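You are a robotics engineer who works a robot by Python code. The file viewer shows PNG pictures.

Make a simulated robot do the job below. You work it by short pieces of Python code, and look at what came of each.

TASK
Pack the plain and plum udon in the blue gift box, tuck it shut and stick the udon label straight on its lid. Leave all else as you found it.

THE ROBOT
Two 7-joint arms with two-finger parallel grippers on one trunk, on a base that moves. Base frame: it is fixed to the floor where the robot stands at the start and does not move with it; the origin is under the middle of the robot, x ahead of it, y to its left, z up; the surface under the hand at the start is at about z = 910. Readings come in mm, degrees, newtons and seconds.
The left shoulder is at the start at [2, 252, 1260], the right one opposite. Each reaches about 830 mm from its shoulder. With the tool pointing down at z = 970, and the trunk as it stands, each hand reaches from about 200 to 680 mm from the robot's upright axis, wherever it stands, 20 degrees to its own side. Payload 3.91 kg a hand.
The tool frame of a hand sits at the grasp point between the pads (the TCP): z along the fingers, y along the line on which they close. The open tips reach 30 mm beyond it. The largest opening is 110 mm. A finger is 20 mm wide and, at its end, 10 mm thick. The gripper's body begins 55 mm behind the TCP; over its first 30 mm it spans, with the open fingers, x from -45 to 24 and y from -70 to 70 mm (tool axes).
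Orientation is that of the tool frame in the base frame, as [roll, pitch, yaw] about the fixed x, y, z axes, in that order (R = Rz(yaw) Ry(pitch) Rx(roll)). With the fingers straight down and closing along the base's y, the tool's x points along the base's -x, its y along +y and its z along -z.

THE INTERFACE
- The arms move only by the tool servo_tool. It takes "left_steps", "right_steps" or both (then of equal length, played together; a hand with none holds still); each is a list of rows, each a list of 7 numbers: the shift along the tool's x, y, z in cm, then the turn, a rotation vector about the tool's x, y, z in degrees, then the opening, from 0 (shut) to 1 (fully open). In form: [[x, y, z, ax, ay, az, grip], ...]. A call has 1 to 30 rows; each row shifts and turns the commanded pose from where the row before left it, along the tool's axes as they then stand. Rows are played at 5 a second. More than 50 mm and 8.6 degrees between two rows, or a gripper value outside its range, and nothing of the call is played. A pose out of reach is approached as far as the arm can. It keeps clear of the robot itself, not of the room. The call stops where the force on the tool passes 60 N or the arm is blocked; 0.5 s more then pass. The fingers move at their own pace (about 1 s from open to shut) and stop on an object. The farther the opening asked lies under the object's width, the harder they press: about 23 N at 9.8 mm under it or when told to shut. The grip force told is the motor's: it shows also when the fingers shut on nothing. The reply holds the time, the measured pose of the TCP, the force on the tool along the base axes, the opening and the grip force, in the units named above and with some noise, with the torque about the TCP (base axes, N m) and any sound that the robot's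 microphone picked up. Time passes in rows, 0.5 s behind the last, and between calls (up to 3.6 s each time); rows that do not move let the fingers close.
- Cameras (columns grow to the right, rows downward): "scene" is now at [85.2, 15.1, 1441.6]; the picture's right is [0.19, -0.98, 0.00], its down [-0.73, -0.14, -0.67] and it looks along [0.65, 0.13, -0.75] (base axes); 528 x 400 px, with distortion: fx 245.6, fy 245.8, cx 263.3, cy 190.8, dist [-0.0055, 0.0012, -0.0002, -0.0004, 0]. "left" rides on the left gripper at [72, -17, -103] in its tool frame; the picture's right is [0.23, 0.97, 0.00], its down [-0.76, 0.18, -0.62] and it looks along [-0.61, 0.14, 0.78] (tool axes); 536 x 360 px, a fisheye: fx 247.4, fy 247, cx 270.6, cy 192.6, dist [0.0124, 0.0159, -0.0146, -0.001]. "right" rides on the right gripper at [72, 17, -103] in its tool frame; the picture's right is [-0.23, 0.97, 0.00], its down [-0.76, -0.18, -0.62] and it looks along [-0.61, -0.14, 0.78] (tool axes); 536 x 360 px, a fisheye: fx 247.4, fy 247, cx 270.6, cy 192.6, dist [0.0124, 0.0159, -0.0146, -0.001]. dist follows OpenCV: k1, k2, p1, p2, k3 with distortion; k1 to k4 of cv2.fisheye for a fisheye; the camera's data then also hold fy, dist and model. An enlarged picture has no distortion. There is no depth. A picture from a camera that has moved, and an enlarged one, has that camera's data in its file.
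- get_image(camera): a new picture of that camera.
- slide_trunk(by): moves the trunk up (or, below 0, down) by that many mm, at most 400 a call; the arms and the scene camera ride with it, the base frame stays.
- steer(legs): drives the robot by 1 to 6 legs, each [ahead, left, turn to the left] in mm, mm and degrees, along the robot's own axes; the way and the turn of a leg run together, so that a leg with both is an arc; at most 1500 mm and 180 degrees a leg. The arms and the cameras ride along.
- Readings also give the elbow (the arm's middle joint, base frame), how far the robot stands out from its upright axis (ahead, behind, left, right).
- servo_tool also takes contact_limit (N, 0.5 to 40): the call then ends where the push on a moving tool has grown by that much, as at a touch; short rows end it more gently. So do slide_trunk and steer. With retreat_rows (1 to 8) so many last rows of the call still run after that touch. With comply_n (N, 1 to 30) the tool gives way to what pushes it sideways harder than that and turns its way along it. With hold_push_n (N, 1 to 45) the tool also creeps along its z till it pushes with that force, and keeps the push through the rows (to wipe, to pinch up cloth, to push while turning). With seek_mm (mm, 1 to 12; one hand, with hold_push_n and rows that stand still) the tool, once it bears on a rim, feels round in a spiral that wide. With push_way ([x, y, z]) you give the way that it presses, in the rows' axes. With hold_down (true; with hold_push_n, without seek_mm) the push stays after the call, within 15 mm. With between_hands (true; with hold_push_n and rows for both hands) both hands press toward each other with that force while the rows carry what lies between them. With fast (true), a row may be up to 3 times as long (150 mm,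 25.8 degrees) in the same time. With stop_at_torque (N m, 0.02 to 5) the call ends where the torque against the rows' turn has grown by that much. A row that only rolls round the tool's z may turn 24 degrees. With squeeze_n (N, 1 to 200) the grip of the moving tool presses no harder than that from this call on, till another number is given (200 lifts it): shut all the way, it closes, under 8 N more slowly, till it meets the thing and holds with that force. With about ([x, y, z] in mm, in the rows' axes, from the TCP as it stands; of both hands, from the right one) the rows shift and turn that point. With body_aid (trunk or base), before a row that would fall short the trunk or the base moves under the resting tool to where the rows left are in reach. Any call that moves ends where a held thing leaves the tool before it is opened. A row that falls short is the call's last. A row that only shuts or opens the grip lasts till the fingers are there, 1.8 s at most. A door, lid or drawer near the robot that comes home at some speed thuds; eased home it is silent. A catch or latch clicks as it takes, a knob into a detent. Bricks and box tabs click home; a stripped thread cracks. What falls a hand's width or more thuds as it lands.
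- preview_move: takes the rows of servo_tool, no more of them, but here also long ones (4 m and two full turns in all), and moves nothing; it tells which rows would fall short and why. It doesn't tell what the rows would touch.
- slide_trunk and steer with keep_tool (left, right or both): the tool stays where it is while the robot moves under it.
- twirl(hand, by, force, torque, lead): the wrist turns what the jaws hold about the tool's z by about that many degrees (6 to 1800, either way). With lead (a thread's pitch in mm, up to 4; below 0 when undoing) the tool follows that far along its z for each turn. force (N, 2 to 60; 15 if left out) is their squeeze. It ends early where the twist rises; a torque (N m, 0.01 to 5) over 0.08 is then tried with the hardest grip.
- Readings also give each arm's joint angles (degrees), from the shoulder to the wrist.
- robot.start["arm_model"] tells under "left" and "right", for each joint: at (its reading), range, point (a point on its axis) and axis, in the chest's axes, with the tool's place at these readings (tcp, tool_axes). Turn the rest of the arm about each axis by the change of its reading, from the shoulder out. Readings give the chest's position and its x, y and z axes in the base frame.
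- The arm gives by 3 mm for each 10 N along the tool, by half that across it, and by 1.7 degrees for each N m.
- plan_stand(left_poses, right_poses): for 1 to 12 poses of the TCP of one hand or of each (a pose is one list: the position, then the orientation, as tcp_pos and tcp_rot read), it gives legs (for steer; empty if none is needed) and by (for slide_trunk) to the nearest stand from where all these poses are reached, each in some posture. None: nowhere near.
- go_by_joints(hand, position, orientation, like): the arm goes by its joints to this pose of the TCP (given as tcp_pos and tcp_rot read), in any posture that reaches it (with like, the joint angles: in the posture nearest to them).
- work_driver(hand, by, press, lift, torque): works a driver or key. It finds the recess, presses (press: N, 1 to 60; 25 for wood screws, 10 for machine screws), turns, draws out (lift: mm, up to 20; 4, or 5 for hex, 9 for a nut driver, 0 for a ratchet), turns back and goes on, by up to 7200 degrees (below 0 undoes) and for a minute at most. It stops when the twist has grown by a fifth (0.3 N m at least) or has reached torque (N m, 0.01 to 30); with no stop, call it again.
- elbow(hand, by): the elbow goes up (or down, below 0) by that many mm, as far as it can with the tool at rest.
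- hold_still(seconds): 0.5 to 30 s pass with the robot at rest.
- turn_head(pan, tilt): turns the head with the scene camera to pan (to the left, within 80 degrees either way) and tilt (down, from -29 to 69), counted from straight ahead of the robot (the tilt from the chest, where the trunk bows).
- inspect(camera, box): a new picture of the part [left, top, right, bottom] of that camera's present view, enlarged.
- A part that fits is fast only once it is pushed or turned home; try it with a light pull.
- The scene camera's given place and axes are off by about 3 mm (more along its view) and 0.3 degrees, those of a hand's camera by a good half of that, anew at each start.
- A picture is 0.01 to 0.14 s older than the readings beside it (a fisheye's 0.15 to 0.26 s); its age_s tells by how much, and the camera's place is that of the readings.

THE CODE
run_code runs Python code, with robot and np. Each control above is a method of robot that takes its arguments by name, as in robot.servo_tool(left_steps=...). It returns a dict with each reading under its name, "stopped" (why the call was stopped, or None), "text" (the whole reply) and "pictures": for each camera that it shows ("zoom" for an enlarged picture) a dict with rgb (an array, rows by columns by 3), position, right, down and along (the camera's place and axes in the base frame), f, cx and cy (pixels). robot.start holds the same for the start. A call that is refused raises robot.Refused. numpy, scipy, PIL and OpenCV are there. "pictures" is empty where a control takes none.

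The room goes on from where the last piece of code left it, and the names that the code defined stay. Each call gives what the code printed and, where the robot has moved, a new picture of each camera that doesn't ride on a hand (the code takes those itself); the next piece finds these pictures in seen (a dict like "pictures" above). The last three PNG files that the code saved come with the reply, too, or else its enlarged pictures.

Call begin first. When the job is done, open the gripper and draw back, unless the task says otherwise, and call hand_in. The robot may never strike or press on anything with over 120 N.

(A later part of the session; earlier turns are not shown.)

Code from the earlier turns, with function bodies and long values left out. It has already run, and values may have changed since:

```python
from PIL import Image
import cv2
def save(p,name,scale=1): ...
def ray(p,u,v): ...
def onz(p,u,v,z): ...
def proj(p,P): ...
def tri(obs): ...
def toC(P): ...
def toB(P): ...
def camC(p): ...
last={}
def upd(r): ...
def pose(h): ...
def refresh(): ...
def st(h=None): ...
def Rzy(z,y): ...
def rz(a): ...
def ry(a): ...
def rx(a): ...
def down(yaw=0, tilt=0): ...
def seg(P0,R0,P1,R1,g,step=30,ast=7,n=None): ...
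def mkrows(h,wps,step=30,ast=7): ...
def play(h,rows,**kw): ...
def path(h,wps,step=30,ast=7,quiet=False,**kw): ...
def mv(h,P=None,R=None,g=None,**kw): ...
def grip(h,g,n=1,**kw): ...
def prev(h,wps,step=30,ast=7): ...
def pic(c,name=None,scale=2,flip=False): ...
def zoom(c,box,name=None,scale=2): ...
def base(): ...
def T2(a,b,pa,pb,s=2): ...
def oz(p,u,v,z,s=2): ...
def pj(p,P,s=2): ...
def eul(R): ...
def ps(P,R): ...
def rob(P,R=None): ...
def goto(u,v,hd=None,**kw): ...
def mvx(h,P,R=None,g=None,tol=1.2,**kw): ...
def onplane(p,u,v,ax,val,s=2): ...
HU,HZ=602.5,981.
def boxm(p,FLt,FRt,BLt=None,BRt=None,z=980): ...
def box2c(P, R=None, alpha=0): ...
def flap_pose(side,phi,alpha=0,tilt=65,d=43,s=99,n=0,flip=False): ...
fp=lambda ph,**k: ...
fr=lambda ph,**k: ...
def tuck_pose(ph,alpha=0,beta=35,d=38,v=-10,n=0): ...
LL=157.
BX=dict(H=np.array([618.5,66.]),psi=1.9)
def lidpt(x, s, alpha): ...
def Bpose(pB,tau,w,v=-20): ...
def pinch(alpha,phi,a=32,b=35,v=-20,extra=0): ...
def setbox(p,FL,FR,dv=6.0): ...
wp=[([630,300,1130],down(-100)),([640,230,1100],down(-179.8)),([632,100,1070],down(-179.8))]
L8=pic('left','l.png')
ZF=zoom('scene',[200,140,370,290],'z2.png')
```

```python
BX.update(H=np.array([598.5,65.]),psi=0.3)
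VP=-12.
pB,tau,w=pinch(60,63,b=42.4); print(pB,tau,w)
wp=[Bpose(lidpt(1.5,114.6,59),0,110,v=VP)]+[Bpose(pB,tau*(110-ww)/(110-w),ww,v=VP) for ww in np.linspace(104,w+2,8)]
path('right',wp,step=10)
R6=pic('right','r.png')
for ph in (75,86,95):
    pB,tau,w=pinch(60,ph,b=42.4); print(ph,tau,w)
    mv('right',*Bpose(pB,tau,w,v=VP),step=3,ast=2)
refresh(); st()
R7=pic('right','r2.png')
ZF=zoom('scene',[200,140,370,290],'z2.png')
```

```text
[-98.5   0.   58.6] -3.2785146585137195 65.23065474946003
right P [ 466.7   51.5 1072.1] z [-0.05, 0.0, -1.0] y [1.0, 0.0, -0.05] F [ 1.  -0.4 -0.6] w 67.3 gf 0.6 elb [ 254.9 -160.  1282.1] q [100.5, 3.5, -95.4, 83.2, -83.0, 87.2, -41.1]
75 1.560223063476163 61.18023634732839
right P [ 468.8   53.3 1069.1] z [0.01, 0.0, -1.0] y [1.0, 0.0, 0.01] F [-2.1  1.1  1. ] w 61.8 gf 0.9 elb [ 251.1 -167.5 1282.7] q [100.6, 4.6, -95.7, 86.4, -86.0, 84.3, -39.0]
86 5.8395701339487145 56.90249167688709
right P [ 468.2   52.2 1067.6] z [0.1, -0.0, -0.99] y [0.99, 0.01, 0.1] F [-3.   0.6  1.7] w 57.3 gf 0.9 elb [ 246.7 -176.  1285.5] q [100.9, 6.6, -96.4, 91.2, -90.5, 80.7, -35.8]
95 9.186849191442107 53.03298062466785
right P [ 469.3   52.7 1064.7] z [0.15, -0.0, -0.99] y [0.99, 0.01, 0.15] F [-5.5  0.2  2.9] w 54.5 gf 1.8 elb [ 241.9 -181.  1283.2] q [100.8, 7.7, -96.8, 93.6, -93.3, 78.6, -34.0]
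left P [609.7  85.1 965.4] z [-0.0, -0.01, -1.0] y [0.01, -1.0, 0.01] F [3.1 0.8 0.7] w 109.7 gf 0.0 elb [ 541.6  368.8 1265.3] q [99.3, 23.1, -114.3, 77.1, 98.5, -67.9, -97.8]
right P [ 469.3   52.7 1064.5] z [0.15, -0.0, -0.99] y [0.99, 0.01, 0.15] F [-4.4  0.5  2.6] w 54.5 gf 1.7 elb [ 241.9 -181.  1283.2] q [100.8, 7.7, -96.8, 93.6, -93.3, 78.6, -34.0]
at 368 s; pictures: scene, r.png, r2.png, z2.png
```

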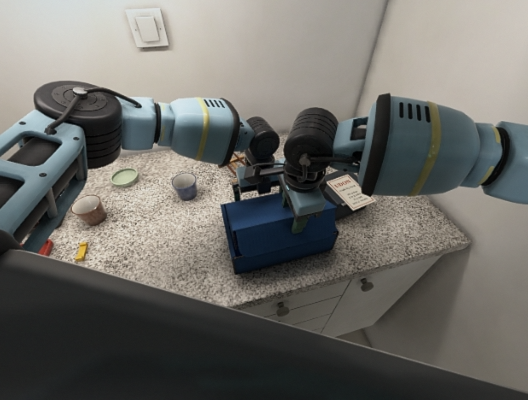

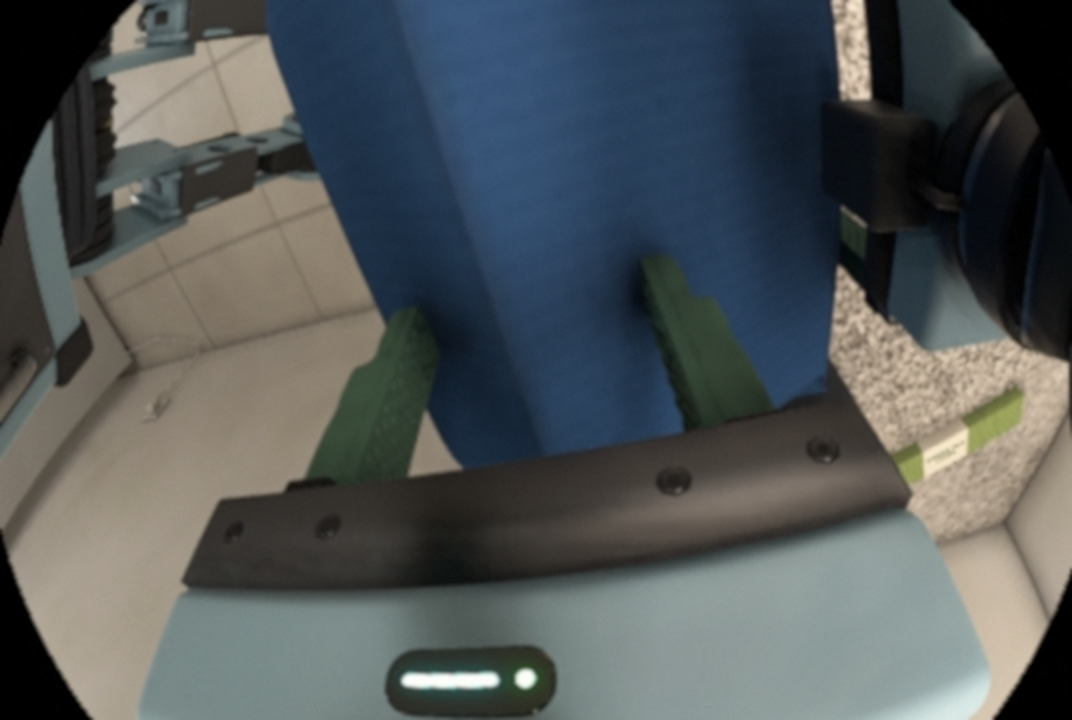

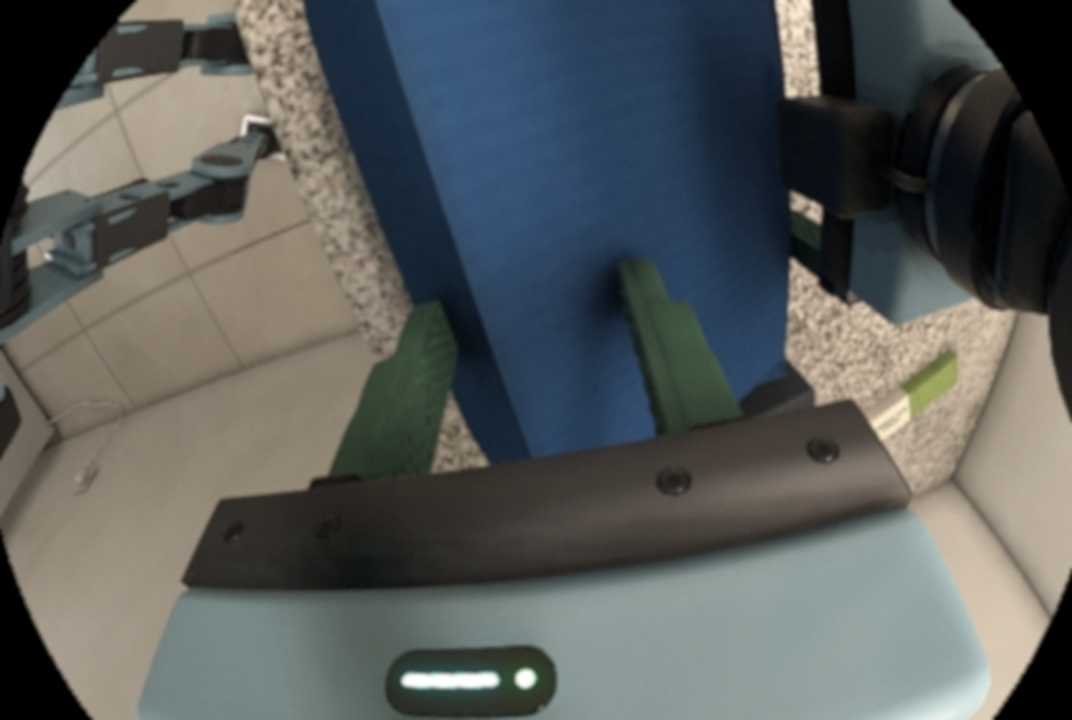

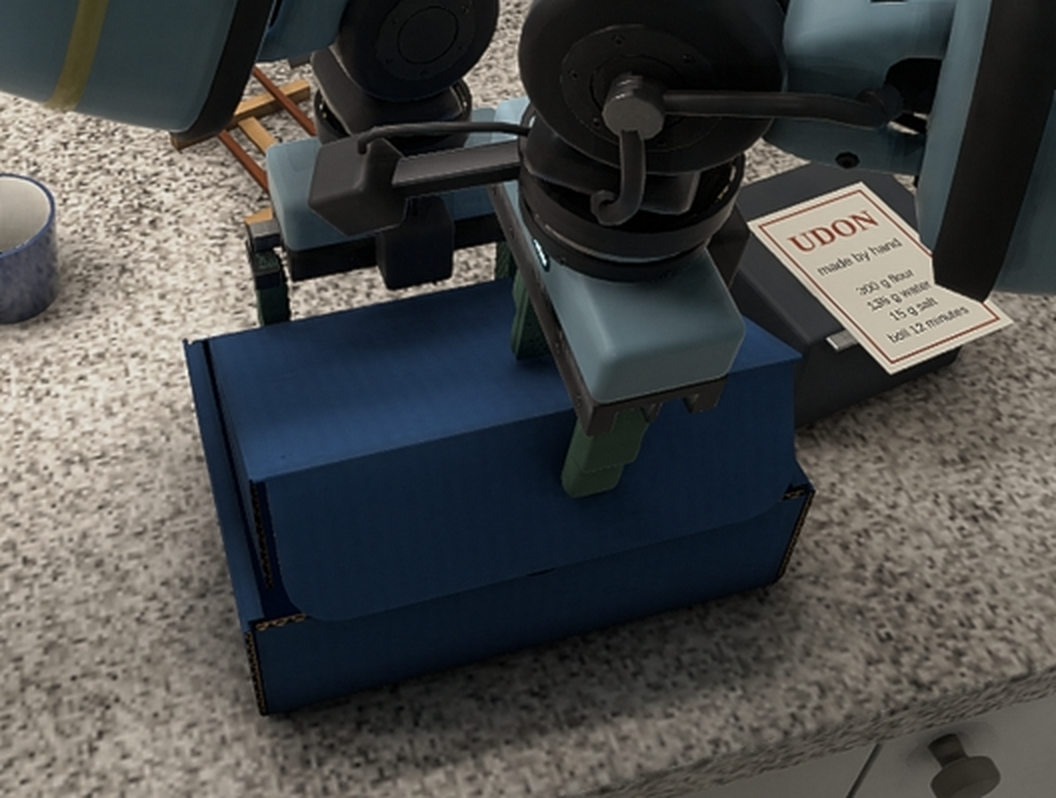

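```python
from scipy.optimize import least_squares
def tuckpt(alpha,phi,d,v,n=1.5):
    f=np.array([-np.sin(np.radians(phi)),0,np.cos(np.radians(phi))]); nn=np.array([f[2],0,-f[0]])
    return box2c(np.array([0,v,LL])+d*f+n*nn,alpha=alpha)
def overlay(p,alpha,phi,name):
    im=np.array(Image.fromarray(p['rgb'].astype(np.uint8)).resize((p['rgb'].shape[1]*2,p['rgb'].shape[0]*2),Image.LANCZOS))
    im=np.clip(255*(im/255.)**0.6,0,255).astype(np.uint8)
    def ln(a,b,c):
        pts=pj(p,np.linspace(a,b,12)).astype(np.int32); cv2.polylines(im,[pts],False,c,1)
    ln(box2c([1.5,112.5,LL+1.5],alpha=alpha),box2c([1.5,-112.5,LL+1.5],alpha=alpha),(255,255,0))
    ln(tuckpt(alpha,phi,63,90),tuckpt(alpha,phi,63,-90),(255,0,0))
    ln(box2c([-157.5,125,-1]),box2c([-157.5,-125,-1]),(0,255,0))
    ln(box2c([0,125,0]),box2c([0,-125,0]),(0,255,0))
    Image.fromarray(im).save(name)
for al in (58,60,62,64): print(al,pj(ZF,box2c([1.5,112.5,LL+1.5],alpha=al)),pj(ZF,box2c([1.5,-112.5,LL+1.5],alpha=al)))
for ph in (80,85,90,95,100): print(ph,pj(ZF,tuckpt(61,ph,63,90)),pj(ZF,tuckpt(61,ph,63,-90)))
overlay(ZF,61,93,'o.png')
```

```text
58 [[241. 449.]] [[802.9 326.7]]
60 [[243.6 463. ]] [[803.8 339.9]]
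62 [[246.1 476.8]] [[804.5 352.9]]
64 [[248.6 490.3]] [[804.9 365.7]]
80 [[335.7 621.4]] [[774.  513.4]]
85 [[333.5 616.1]] [[767.5 509.6]]
90 [[331.1 609.7]] [[761.  504.7]]
95 [[328.6 602.4]] [[754.5 498.8]]
100 [[325.9 594.2]] [[748.1 492. ]]
at 368 s; pictures: o.png
```

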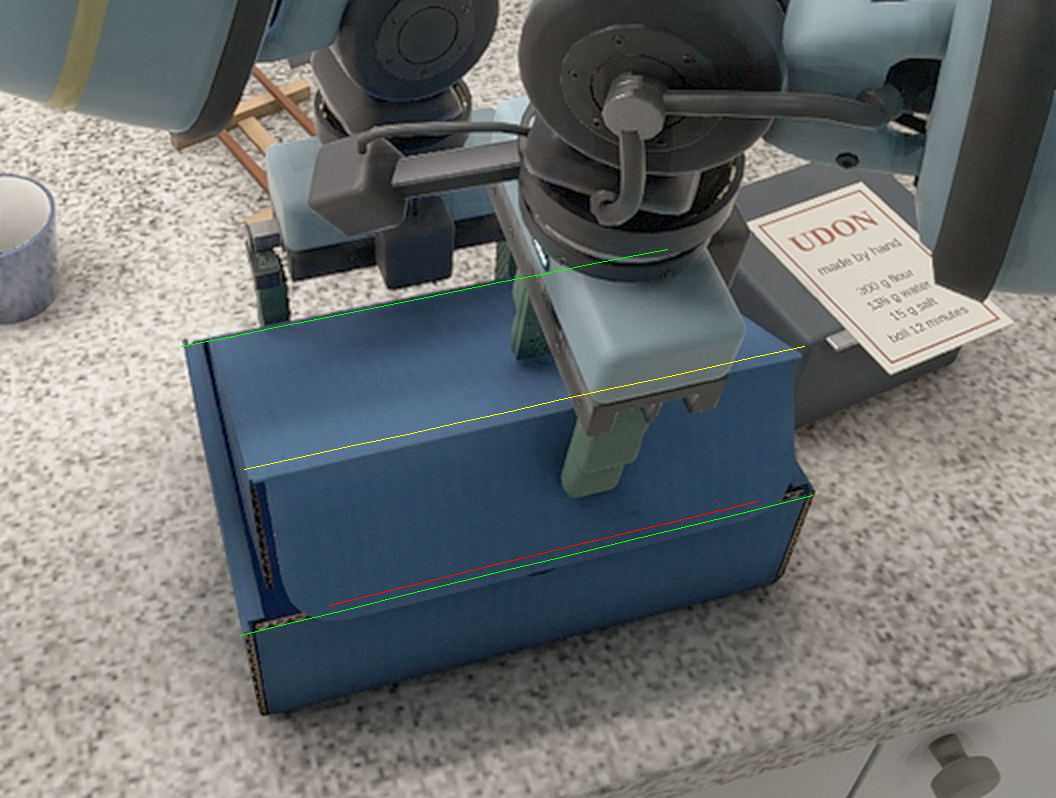

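```python
for al,ph in ((59,103),(59,111.5)):
    pB,tau,w=pinch(al,ph,b=42.4); print(ph,tau,w)
    mv('right',*Bpose(pB,tau,w,v=VP),step=3,ast=2)
refresh(); st()
R7=pic('right','r2.png')
ZF=zoom('scene',[200,140,370,290],'z2.png')
def AB():
    P,R=pose('right'); w=last['right_width']; o=np.array([*BX['H'],HZ])
    A=rz(-BX['psi'])@(P-w/2*R[:,1]+30*R[:,2]-o); B=rz(-BX['psi'])@(P+w/2*R[:,1]+30*R[:,2]-o)
    for n,q in (('A',A),('B',B)): print(n,q,'r',round(np.hypot(q[0],q[2]),1),'gamma',round(np.degrees(np.arctan2(q[2],-q[0])),1))
AB()
overlay(ZF,62,110,'o.png')
```

```text
103 11.004872373683288 49.33887409677182
right P [ 470.    52.  1065.8] z [0.19, 0.0, -0.98] y [0.98, 0.01, 0.19] F [-5.1  1.1  3.7] w 50.1 gf 2.3 elb [ 238.2 -185.6 1283.3] q [100.9, 8.3, -96.9, 95.1, -95.2, 77.3, -32.9]
111.5 13.780762972448402 45.177878744522694
right P [ 471.6   52.6 1064.4] z [0.24, 0.0, -0.97] y [0.97, -0.0, 0.24] F [-6.3 -0.6  2.4] w 46.8 gf 2.4 elb [ 236.2 -190.6 1284.5] q [101.0, 9.0, -97.3, 97.0, -98.1, 75.6, -30.6]
left P [609.5  84.6 965.8] z [-0.0, -0.01, -1.0] y [0.01, -1.0, 0.01] F [3.6 0.  0.4] w 109.7 gf 0.1 elb [ 541.6  368.8 1265.3] q [99.3, 23.1, -114.3, 77.0, 98.5, -67.9, -97.9]
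right P [ 471.7   52.6 1064.5] z [0.24, 0.0, -0.97] y [0.97, -0.0, 0.24] F [-7.4  0.2  2.6] w 46.7 gf 2.6 elb [ 236.2 -190.6 1284.5] q [101.0, 9.0, -97.3, 97.0, -98.1, 75.6, -30.6]
A [-142.4  -11.6   48.8] r 150.5 gamma 18.9
B [-97.  -11.9  59.9] r 114.0 gamma 31.7
at 370 s; pictures: scene, r2.png, z2.png, o.png
```

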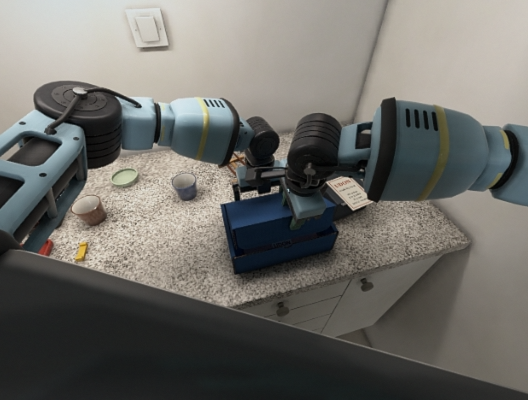

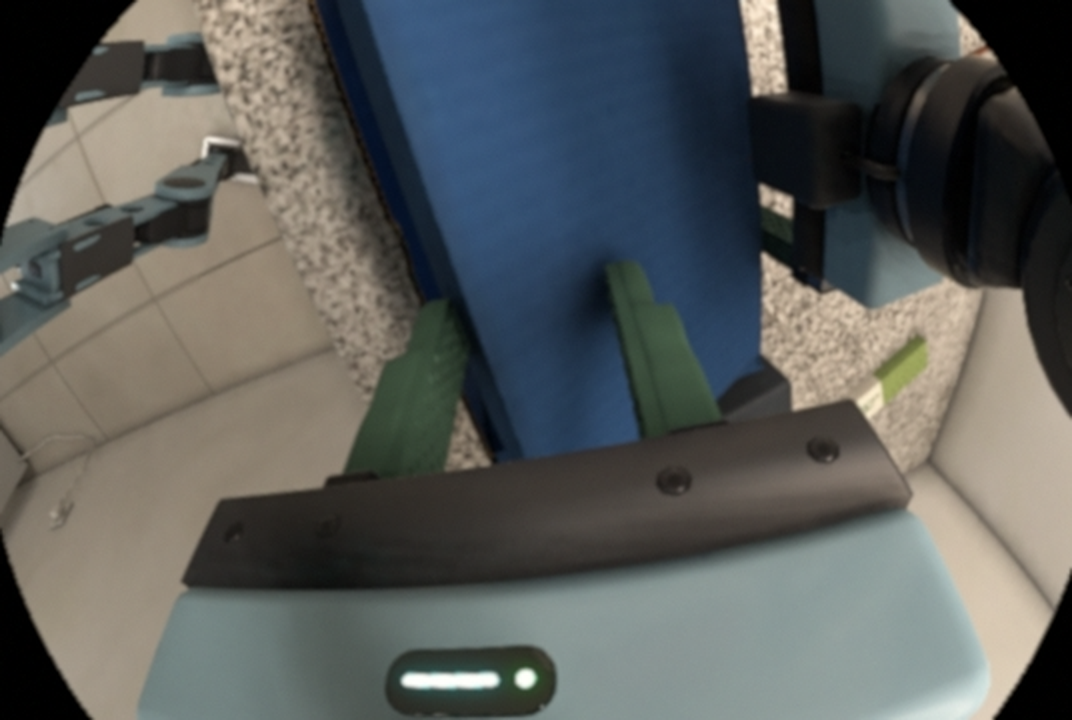

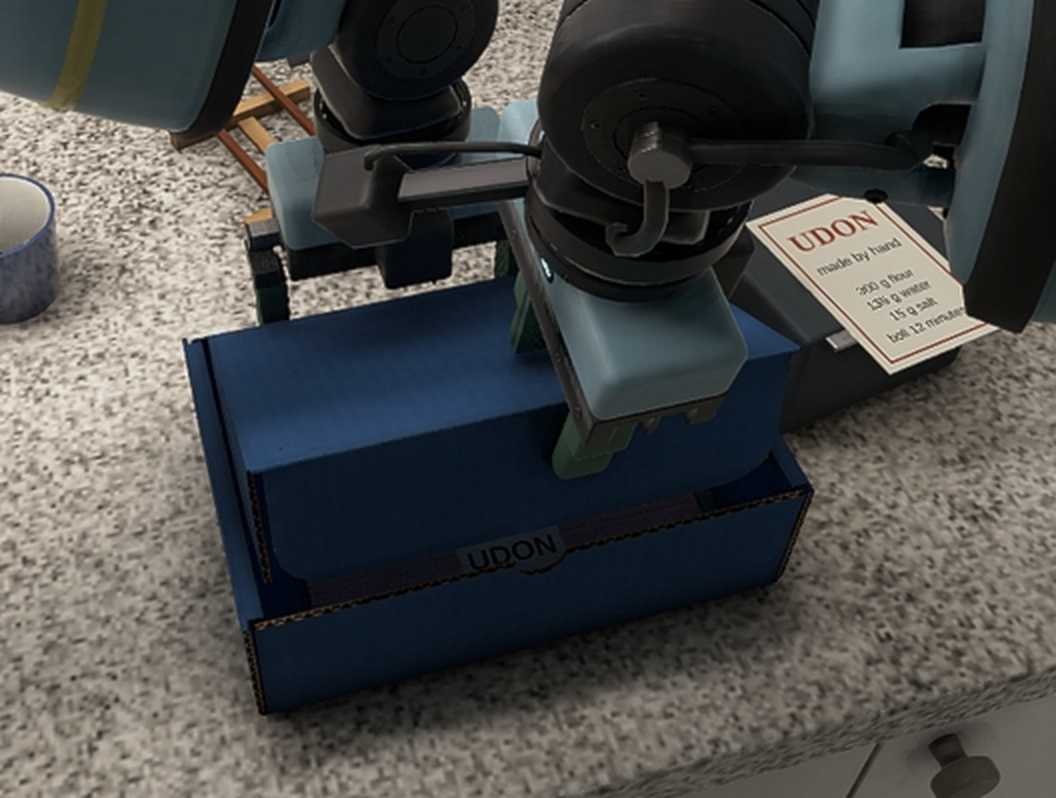

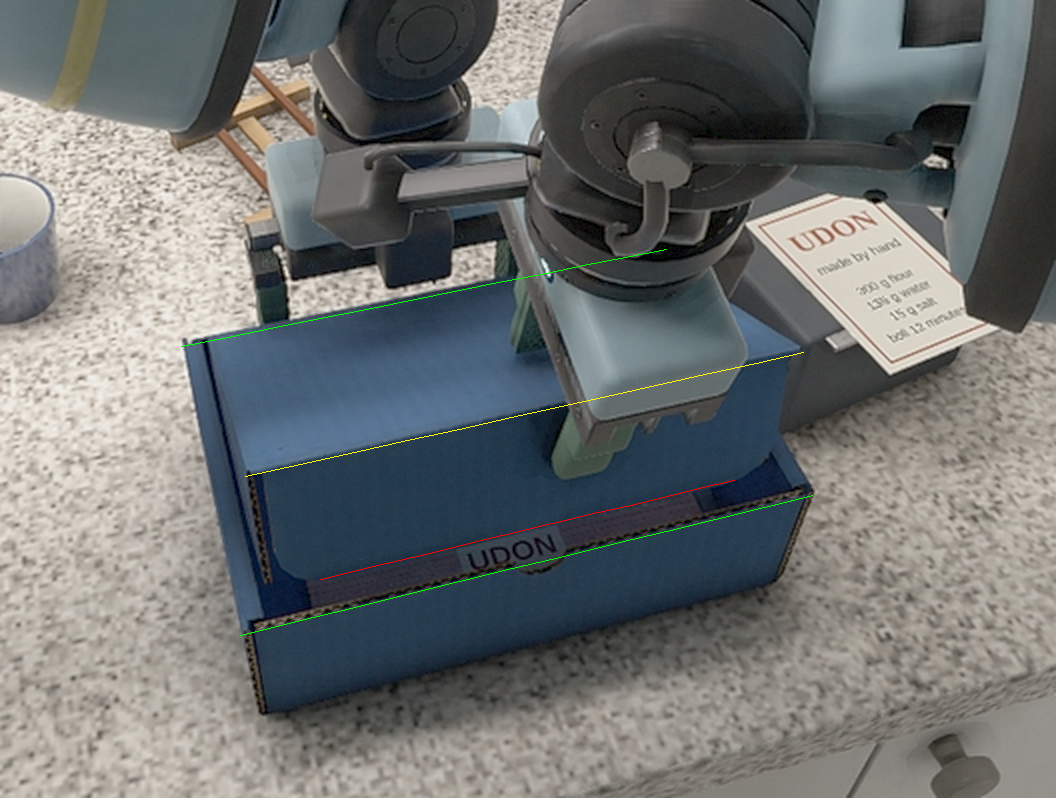

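```python
def about_hinge(P,R,da):
    o=np.array([*BX['H'],HZ]); Q=rz(BX['psi'])@ry(-da)@rz(-BX['psi'])
    return o+Q@(P-o),Q@R
P0,R0_=pose('right')
path('right',[about_hinge(P0,R0_,a) for a in np.linspace(1,6,6)],step=5)
AB(); ZF=zoom('scene',[200,140,370,290],'z1.png')
if abs(last['right_ft_force'][2])<8:
    path('right',[about_hinge(P0,R0_,a) for a in np.linspace(7,11.5,5)],step=5)
refresh(); st(); AB()
R7=pic('right','r2.png')
ZF=zoom('scene',[200,140,370,290],'z2.png')
```

```text
right P [ 464.2   53.2 1051.2] z [0.34, -0.0, -0.94] y [0.94, 0.0, 0.34] F [-5.  -1.6  1.1] w 46.2 gf 2.3 elb [ 229.4 -201.3 1277.2] q [100.1, 11.2, -99.4, 103.4, -106.7, 72.0, -24.3]
A [-146.   -11.2   34.1] r 149.9 gamma 13.2
B [-102.5  -11.2   49.8] r 114.0 gamma 25.9
right P [ 457.6   53.  1038.3] z [0.43, 0.0, -0.9] y [0.9, -0.01, 0.43] F [-4.2 -0.1  1.3] w 46.3 gf 1.6 elb [ 224.  -209.9 1271.6] q [99.2, 13.3, -102.2, 108.8, -115.7, 68.5, -17.2]
left P [609.6  84.7 965.8] z [-0.0, -0.01, -1.0] y [0.01, -1.0, 0.01] F [3.9 1.  0.5] w 109.7 gf 0.0 elb [ 542.4  366.5 1264.7] q [99.3, 23.1, -114.3, 77.0, 98.5, -67.9, -97.9]
right P [ 457.5   53.  1038.3] z [0.43, 0.0, -0.9] y [0.9, -0.01, 0.43] F [-4.3 -0.3  1.3] w 46.3 gf 2.3 elb [ 224.  -209.9 1271.6] q [99.2, 13.3, -102.2, 108.8, -115.8, 68.5, -17.2]
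A [-149.1  -10.9   20.3] r 150.4 gamma 7.7
B [-107.3  -11.5   40.2] r 114.6 gamma 20.5
at 373 s; pictures: scene, z1.png, r2.png, z2.png
```

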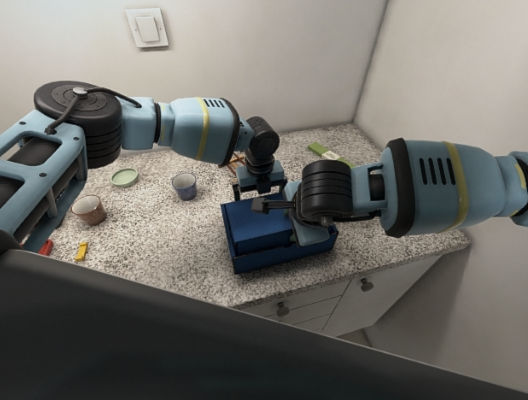

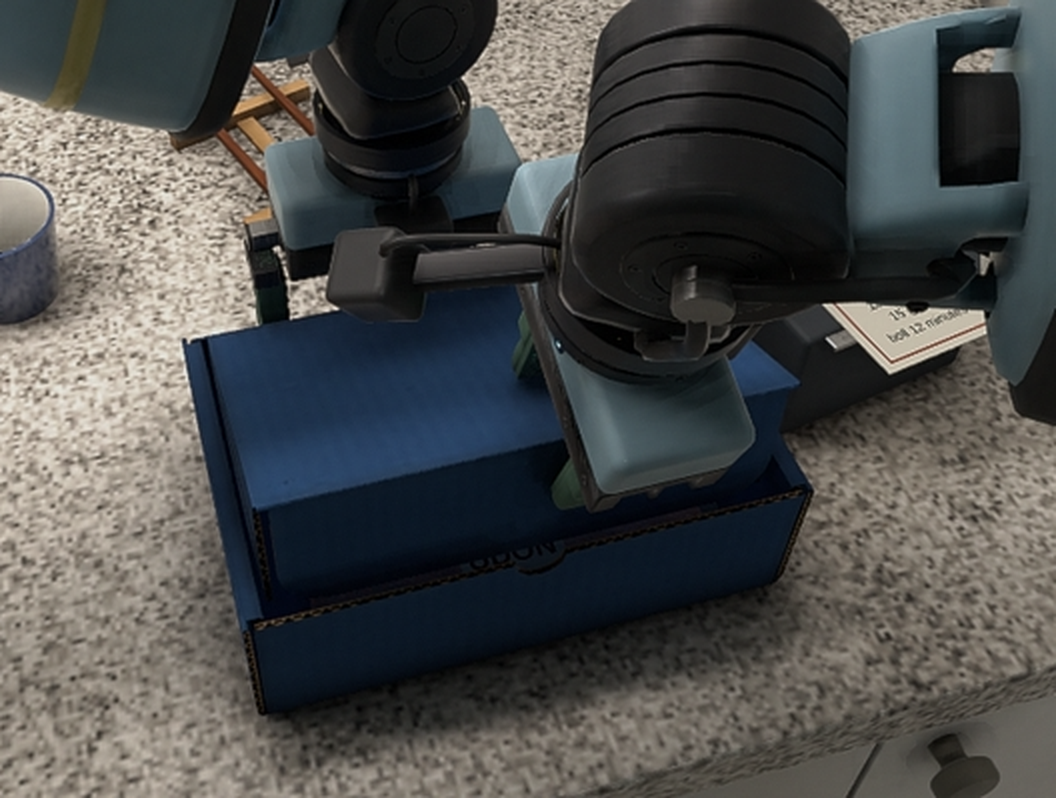

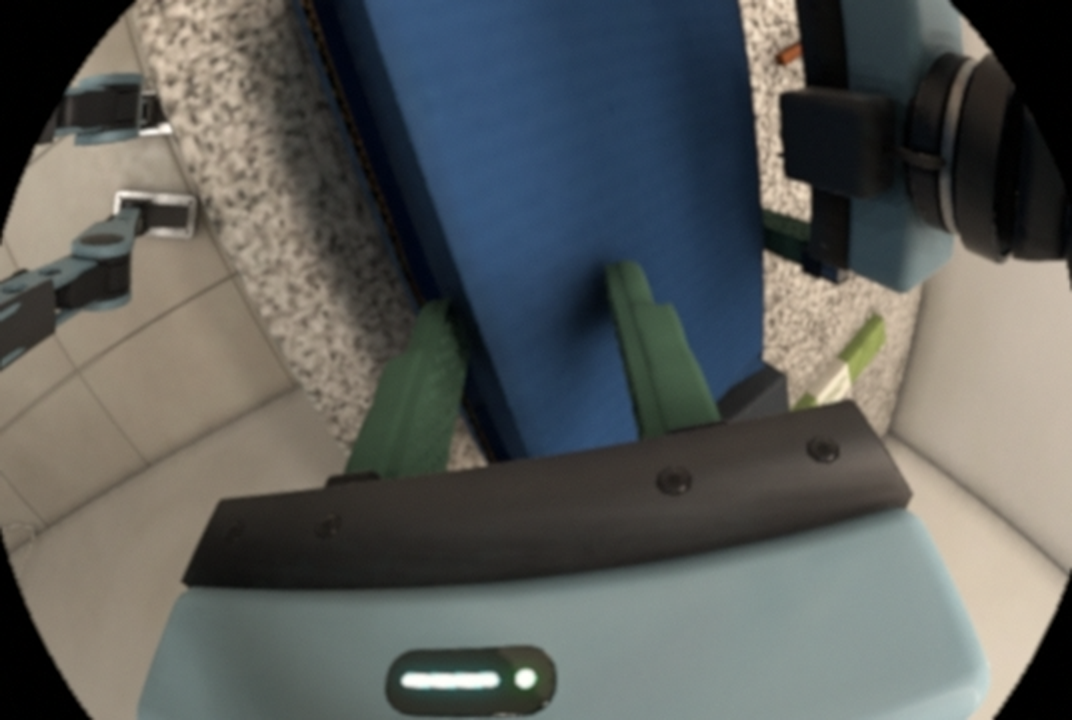

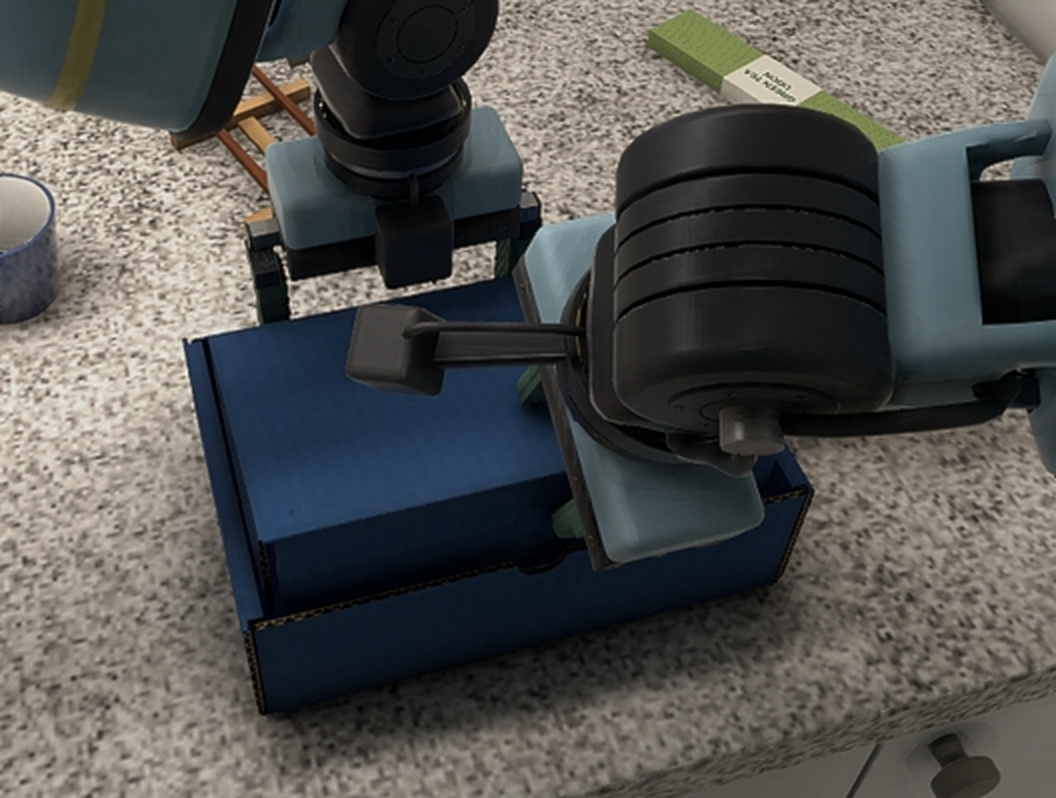

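```python
def Bg(g,r=114.6): return np.array([-r*np.cos(np.radians(g)),0,r*np.sin(np.radians(g))])
for g,tau,w in ((17.5,24,46.),(16.5,20,52),(16,14,58),(15,8,65),(13,2,72)):
    mv('right',*Bpose(Bg(g),tau,w,v=VP),step=3,ast=2); AB()
ZF=zoom('scene',[200,140,370,290],'z1.png')
R7=pic('right','r2.png')
```

```text
right P [ 456.7   52.7 1031.9] z [0.41, 0.01, -0.91] y [0.91, 0.01, 0.41] F [-3.5  2.   1.4] w 46.1 gf 1.3 elb [ 222.3 -207.5 1270.3] q [98.9, 13.0, -102.4, 107.8, -114.3, 68.5, -19.2]
A [-150.7  -11.4   14.1] r 151.4 gamma 5.4
B [-108.6  -11.3   32.9] r 113.5 gamma 16.8
right P [ 455.1   50.1 1032.7] z [0.35, -0.0, -0.94] y [0.94, 0.0, 0.35] F [-0.6 -0.9  0. ] w 52.5 gf 0.1 elb [ 226.8 -202.9 1272.9] q [99.2, 12.1, -101.8, 105.7, -109.7, 70.2, -21.7]
A [-157.5  -14.2   14.4] r 158.2 gamma 5.2
B [-108.4  -14.4   32.8] r 113.2 gamma 16.8
right P [ 452.2   52.1 1035.6] z [0.24, -0.0, -0.97] y [0.97, 0.01, 0.24] F [-0.4 -0.2  0.8] w 58.5 gf 0.1 elb [ 232.6 -194.  1274.1] q [99.4, 10.3, -100.5, 101.2, -101.5, 73.1, -27.1]
A [-167.5  -12.4   18.4] r 168.5 gamma 6.3
B [-110.8  -12.1   32.6] r 115.5 gamma 16.4
right P [ 453.4   52.2 1036.5] z [0.14, 0.0, -0.99] y [0.99, 0.01, 0.14] F [1.  0.5 1.3] w 65.7 gf 0.2 elb [ 238.6 -187.  1273.3] q [99.1, 8.6, -99.5, 96.5, -95.1, 76.4, -31.7]
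A [-173.4  -12.1   21.2] r 174.7 gamma 7.0
B [-108.4  -12.    30.4] r 112.6 gamma 15.7
right P [ 449.1   52.1 1032.8] z [0.03, 0.0, -1.0] y [1.0, 0.01, 0.03] F [0.1 0.4 0.2] w 71.7 gf 0.0 elb [ 240.6 -178.4 1270. ] q [98.5, 7.1, -98.9, 92.3, -89.6, 80.0, -35.4]
A [-184.3  -12.1   20.6] r 185.4 gamma 6.4
B [-112.6  -11.9   23. ] r 115.0 gamma 11.5
at 379 s; pictures: scene, z1.png, r2.png
```

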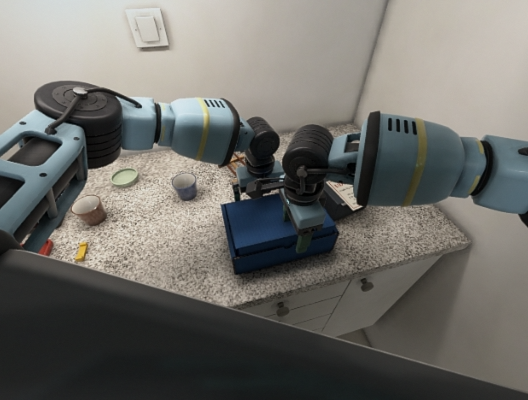

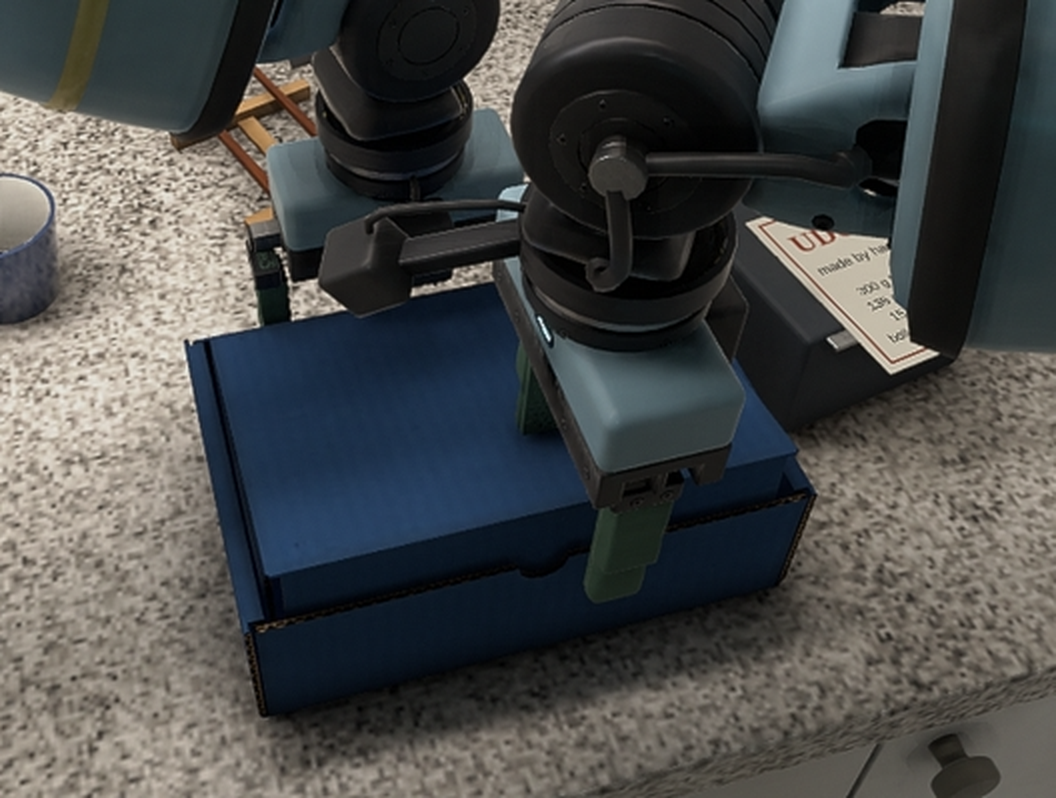

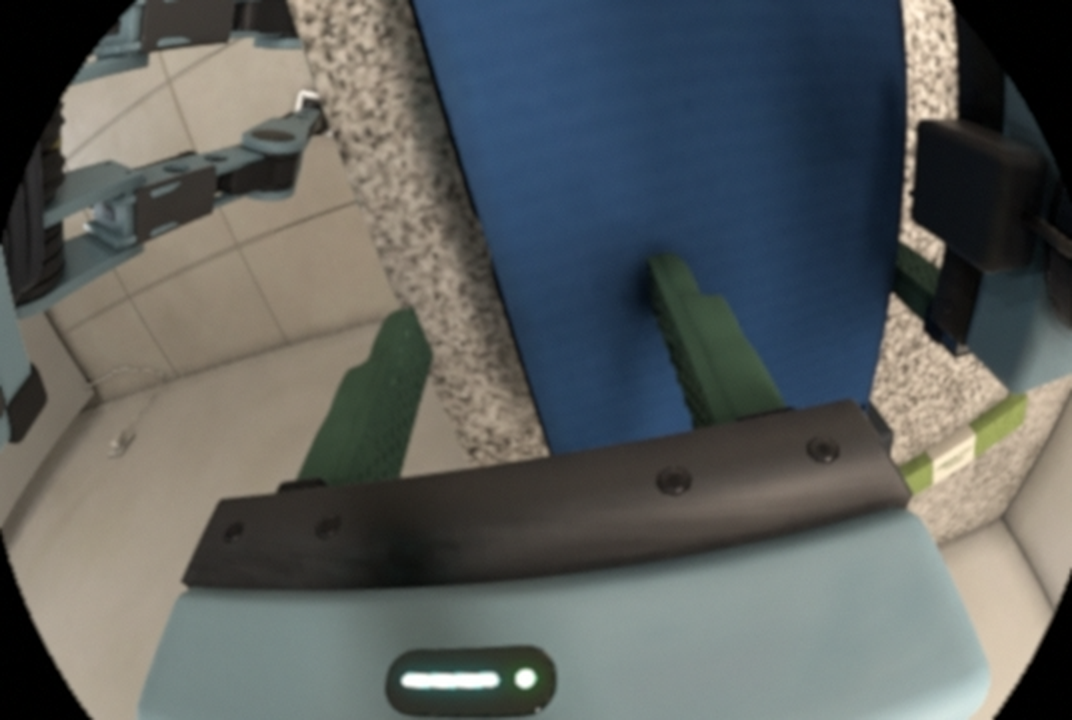

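```python
r=mv('right',*Bpose(np.array([-114.6,0,-5]),0,72,v=VP),step=2,ast=2,contact_limit=8); AB()
print(r['text'])
refresh(); st('right')
ZF=zoom('scene',[200,140,370,290],'z1.png')
```

```text
right P [ 448.2   53.  1015.3] z [0.01, 0.0, -1.0] y [1.0, -0.0, 0.01] F [ 0.9 -0.8 -0.7] w 71.7 gf 0.0 elb [ 244.  -177.8 1258.8] q [96.7, 6.4, -100.1, 90.9, -90.2, 79.5, -35.7]
STOPPED: stopped in row 14 (right hand): the force on the tool changed by as much as was asked; the commanded pose now lies on the row's line, as far along as the tool got
A [-185.9  -10.9    3.9] r 186.0 gamma 1.2
B [-114.2  -11.3    4.7] r 114.3 gamma 2.3
clock: 382.2
left_tcp_pos: [577.9, 211.9, 966.8]
left_tcp_rot: [179.7, 0.1, 12.2]
left_ft_force: [-0.1, -0.3, -0.2]
left_ft_torque: [-0.02, -0.02, 0.01]
left_width: 109.9
left_finger_force: 0.1
left_joint angles: [99.3, 23.1, -114.3, 77.2, 98.5, -67.9, -97.9]
left_elbow: [453.5, 472.1, 1264.7]
right_tcp_pos: [427.1, 145.8, 1015.3]
right_tcp_rot: [179.4, -0.1, 102.1]
right_ft_force: [1.0, -0.6, -0.7]
right_ft_torque: [-0.04, 0.01, -0.02]
right_width: 71.7
right_finger_force: 0.0
right_joint angles: [96.7, 6.4, -100.1, 90.9, -90.2, 79.5, -35.7]
right_elbow: [275.8, -122.7, 1258.8]
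right joints allow a turn about the tool's z of: [210.0, -130.0]
trunk travel left (down, up): [-516.0, -2.0]
robot x, y, heading: [37.9, 228.3, -18.1]
stands out: [597.0, 280.0, 437.0, 322.0]
chest position: [21.1, 235.6, 1264.6]
chest axes: [[0.945, -0.308, -0.1097], [0.3099, 0.9508, -0.0001], [0.1043, -0.0339, 0.994]]
head pan, tilt: [14.9, 45.1]
stops so far: 1
stopped in row 14 (right hand): the force on the tool changed by as much as was asked; the commanded pose now lies on the row's line, as far along as the tool got
right P [ 448.    52.3 1018.7] z [0.0, 0.01, -1.0] y [1.0, 0.0, 0.0] F [-0.4 -0.2 -0.7] w 71.7 gf 0.1 elb [ 243.5 -178.7 1261.6] q [96.8, 6.4, -99.8, 90.8, -89.6, 80.0, -35.9]
at 383 s; pictures: scene, z1.png
```

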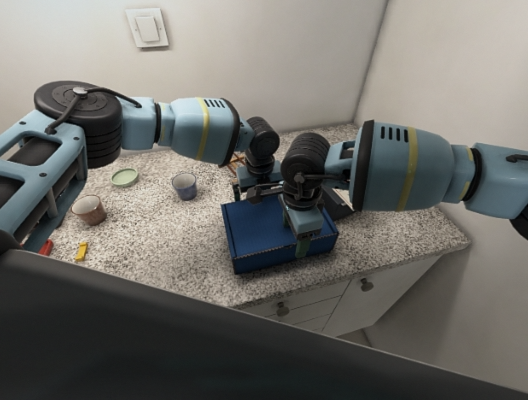

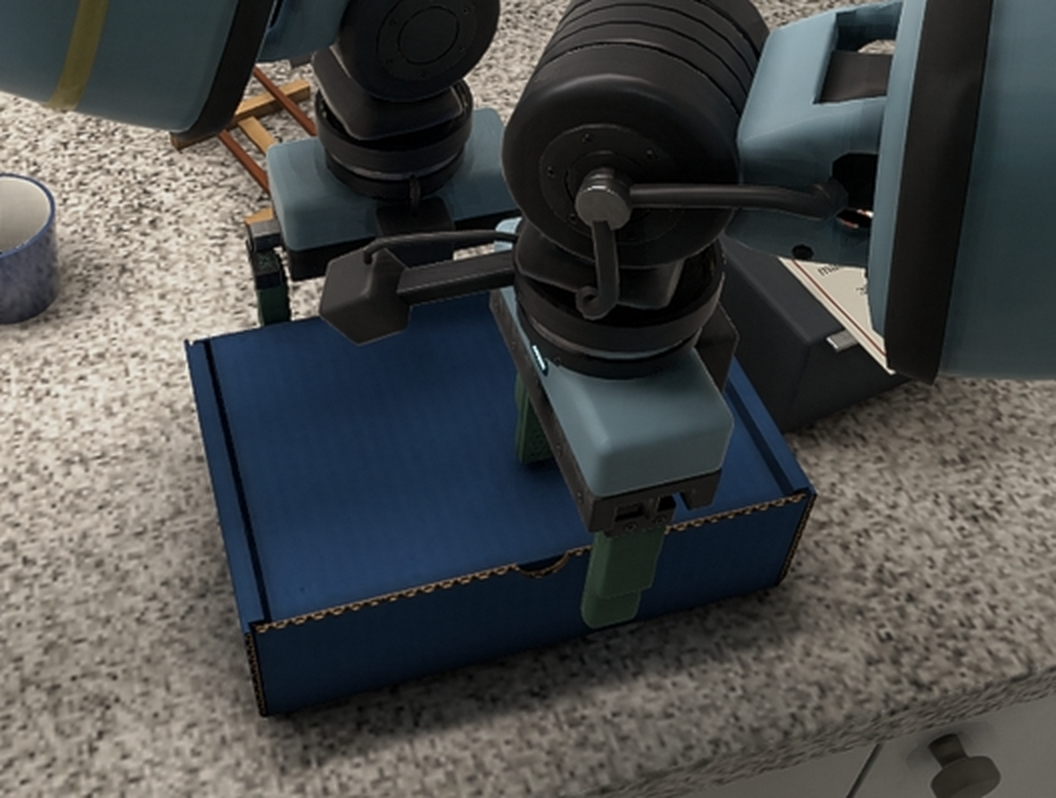

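```python
mv('right',[430,40,1100],down(-90),step=15)
path('left',[([622,85,968],down(-179.8)),([625,100,1080],down(-179.8)),([620,280,1120],down(-120)),([540,330,1070],down(-90,50))],step=25)
mv('right',[390,-20,1180],down(-90),step=25)
upd(robot.hold_still(seconds=5))
L8=pic('left','l.png')
ZF=zoom('scene',[200,140,390,290],'z1.png')
```

```text
right P [ 431.1   40.5 1098.4] z [-0.01, -0.0, -1.0] y [1.0, -0.0, -0.01] F [-0.4 -0.3 -0.9] w 71.7 gf 0.0 elb [ 233.1 -194.  1302.1] q [103.9, 10.2, -94.0, 95.6, -82.6, 87.0, -35.2]
left P [ 539.9  330.1 1076.3] z [0.01, -0.77, -0.64] y [1.0, -0.0, 0.01] F [-0.1  0.1 -0.2] w 109.9 gf 0.1 elb [ 367.5  731.8 1242.6] q [112.6, 98.1, -117.5, 128.7, 113.8, -40.7, -45.5]
right P [ 390.   -21.5 1181.8] z [-0.0, 0.0, -1.0] y [1.0, -0.0, -0.0] F [-0.  -0.7 -0.3] w 71.7 gf 0.0 elb [ 178.8 -242.3 1341.2] q [110.8, 22.4, -87.8, 103.4, -75.3, 94.3, -38.4]
at 397 s; pictures: scene, l.png, z1.png
```

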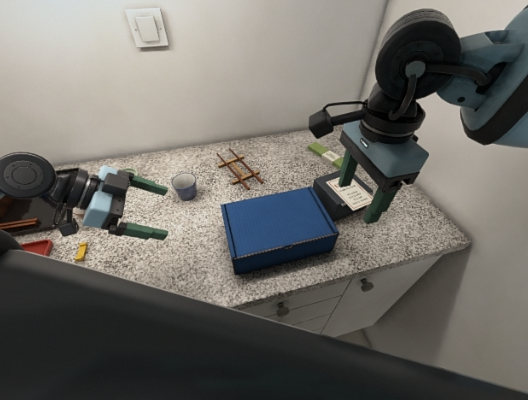

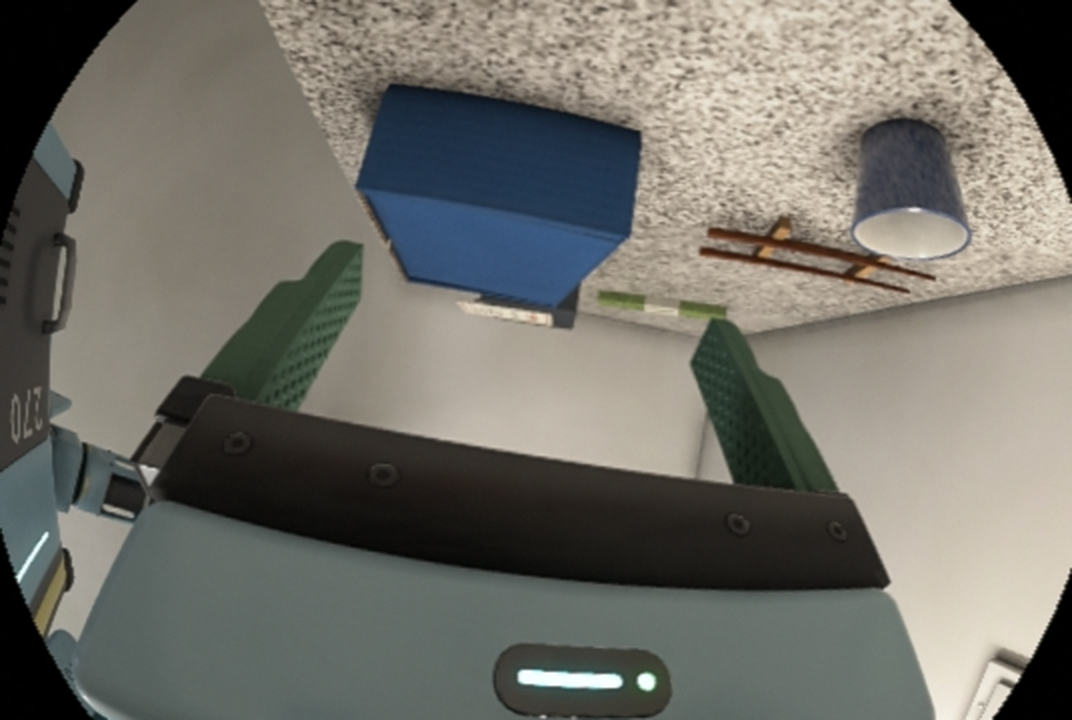

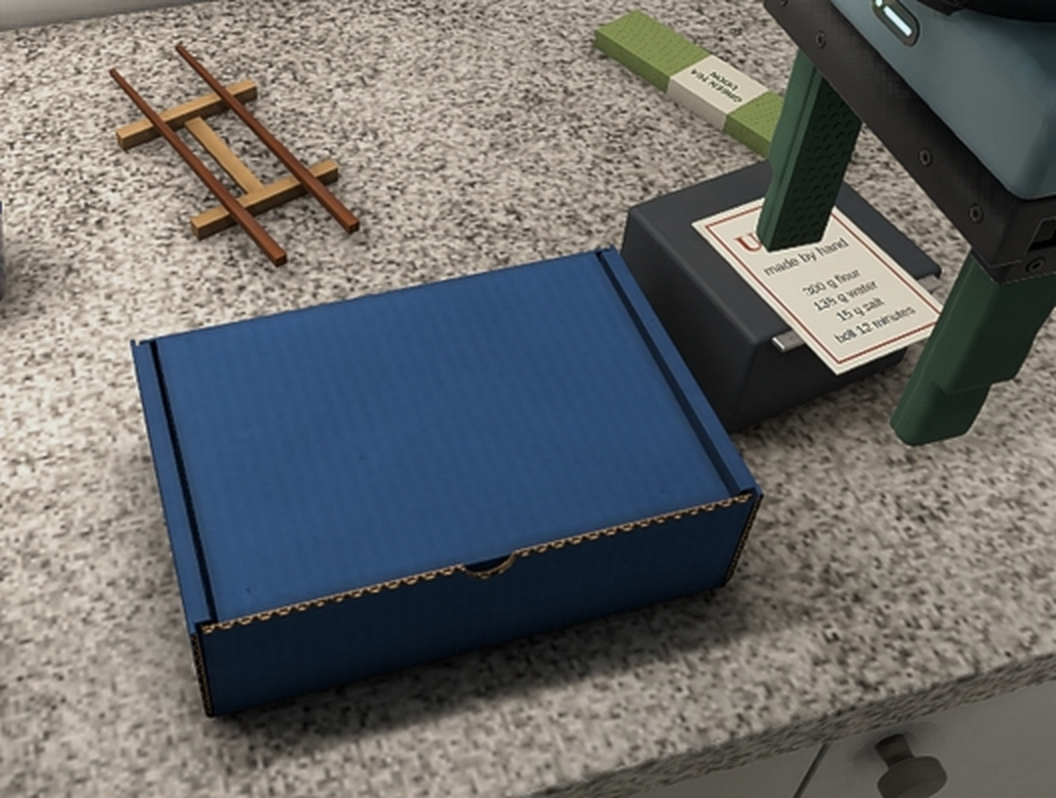

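```python
mv('left',[520,330,1150],down(-90,35),step=25)
mvx('right',[440,-110,1080],down(-81,40),g=0.4,step=20)
refresh()
RA=zoom('right',[130,60,400,260],'z2.png')
RAf=pic('right','r.png')
ZF=zoom('scene',[300,150,400,240],'z1.png')
```

```text
left P [ 520.7  329.2 1150. ] z [-0.0, -0.58, -0.81] y [1.0, 0.0, -0.01] F [0.3 1.  0.6] w 109.9 gf 0.2 elb [ 391.7  714.1 1261.5] q [118.0, 93.1, -102.0, 133.0, 108.4, -64.5, -21.2]
right P [ 438.7 -111.  1080.1] z [0.1, -0.64, -0.76] y [0.99, 0.16, -0.0] F [-0.   0.3  0.4] w 43.6 gf 0.0 elb [ 220.4 -202.4 1329.3] q [110.1, 12.0, -112.2, 99.1, -107.2, 98.2, -43.4]
at 403 s; pictures: scene, z2.png, r.png, z1.png
```

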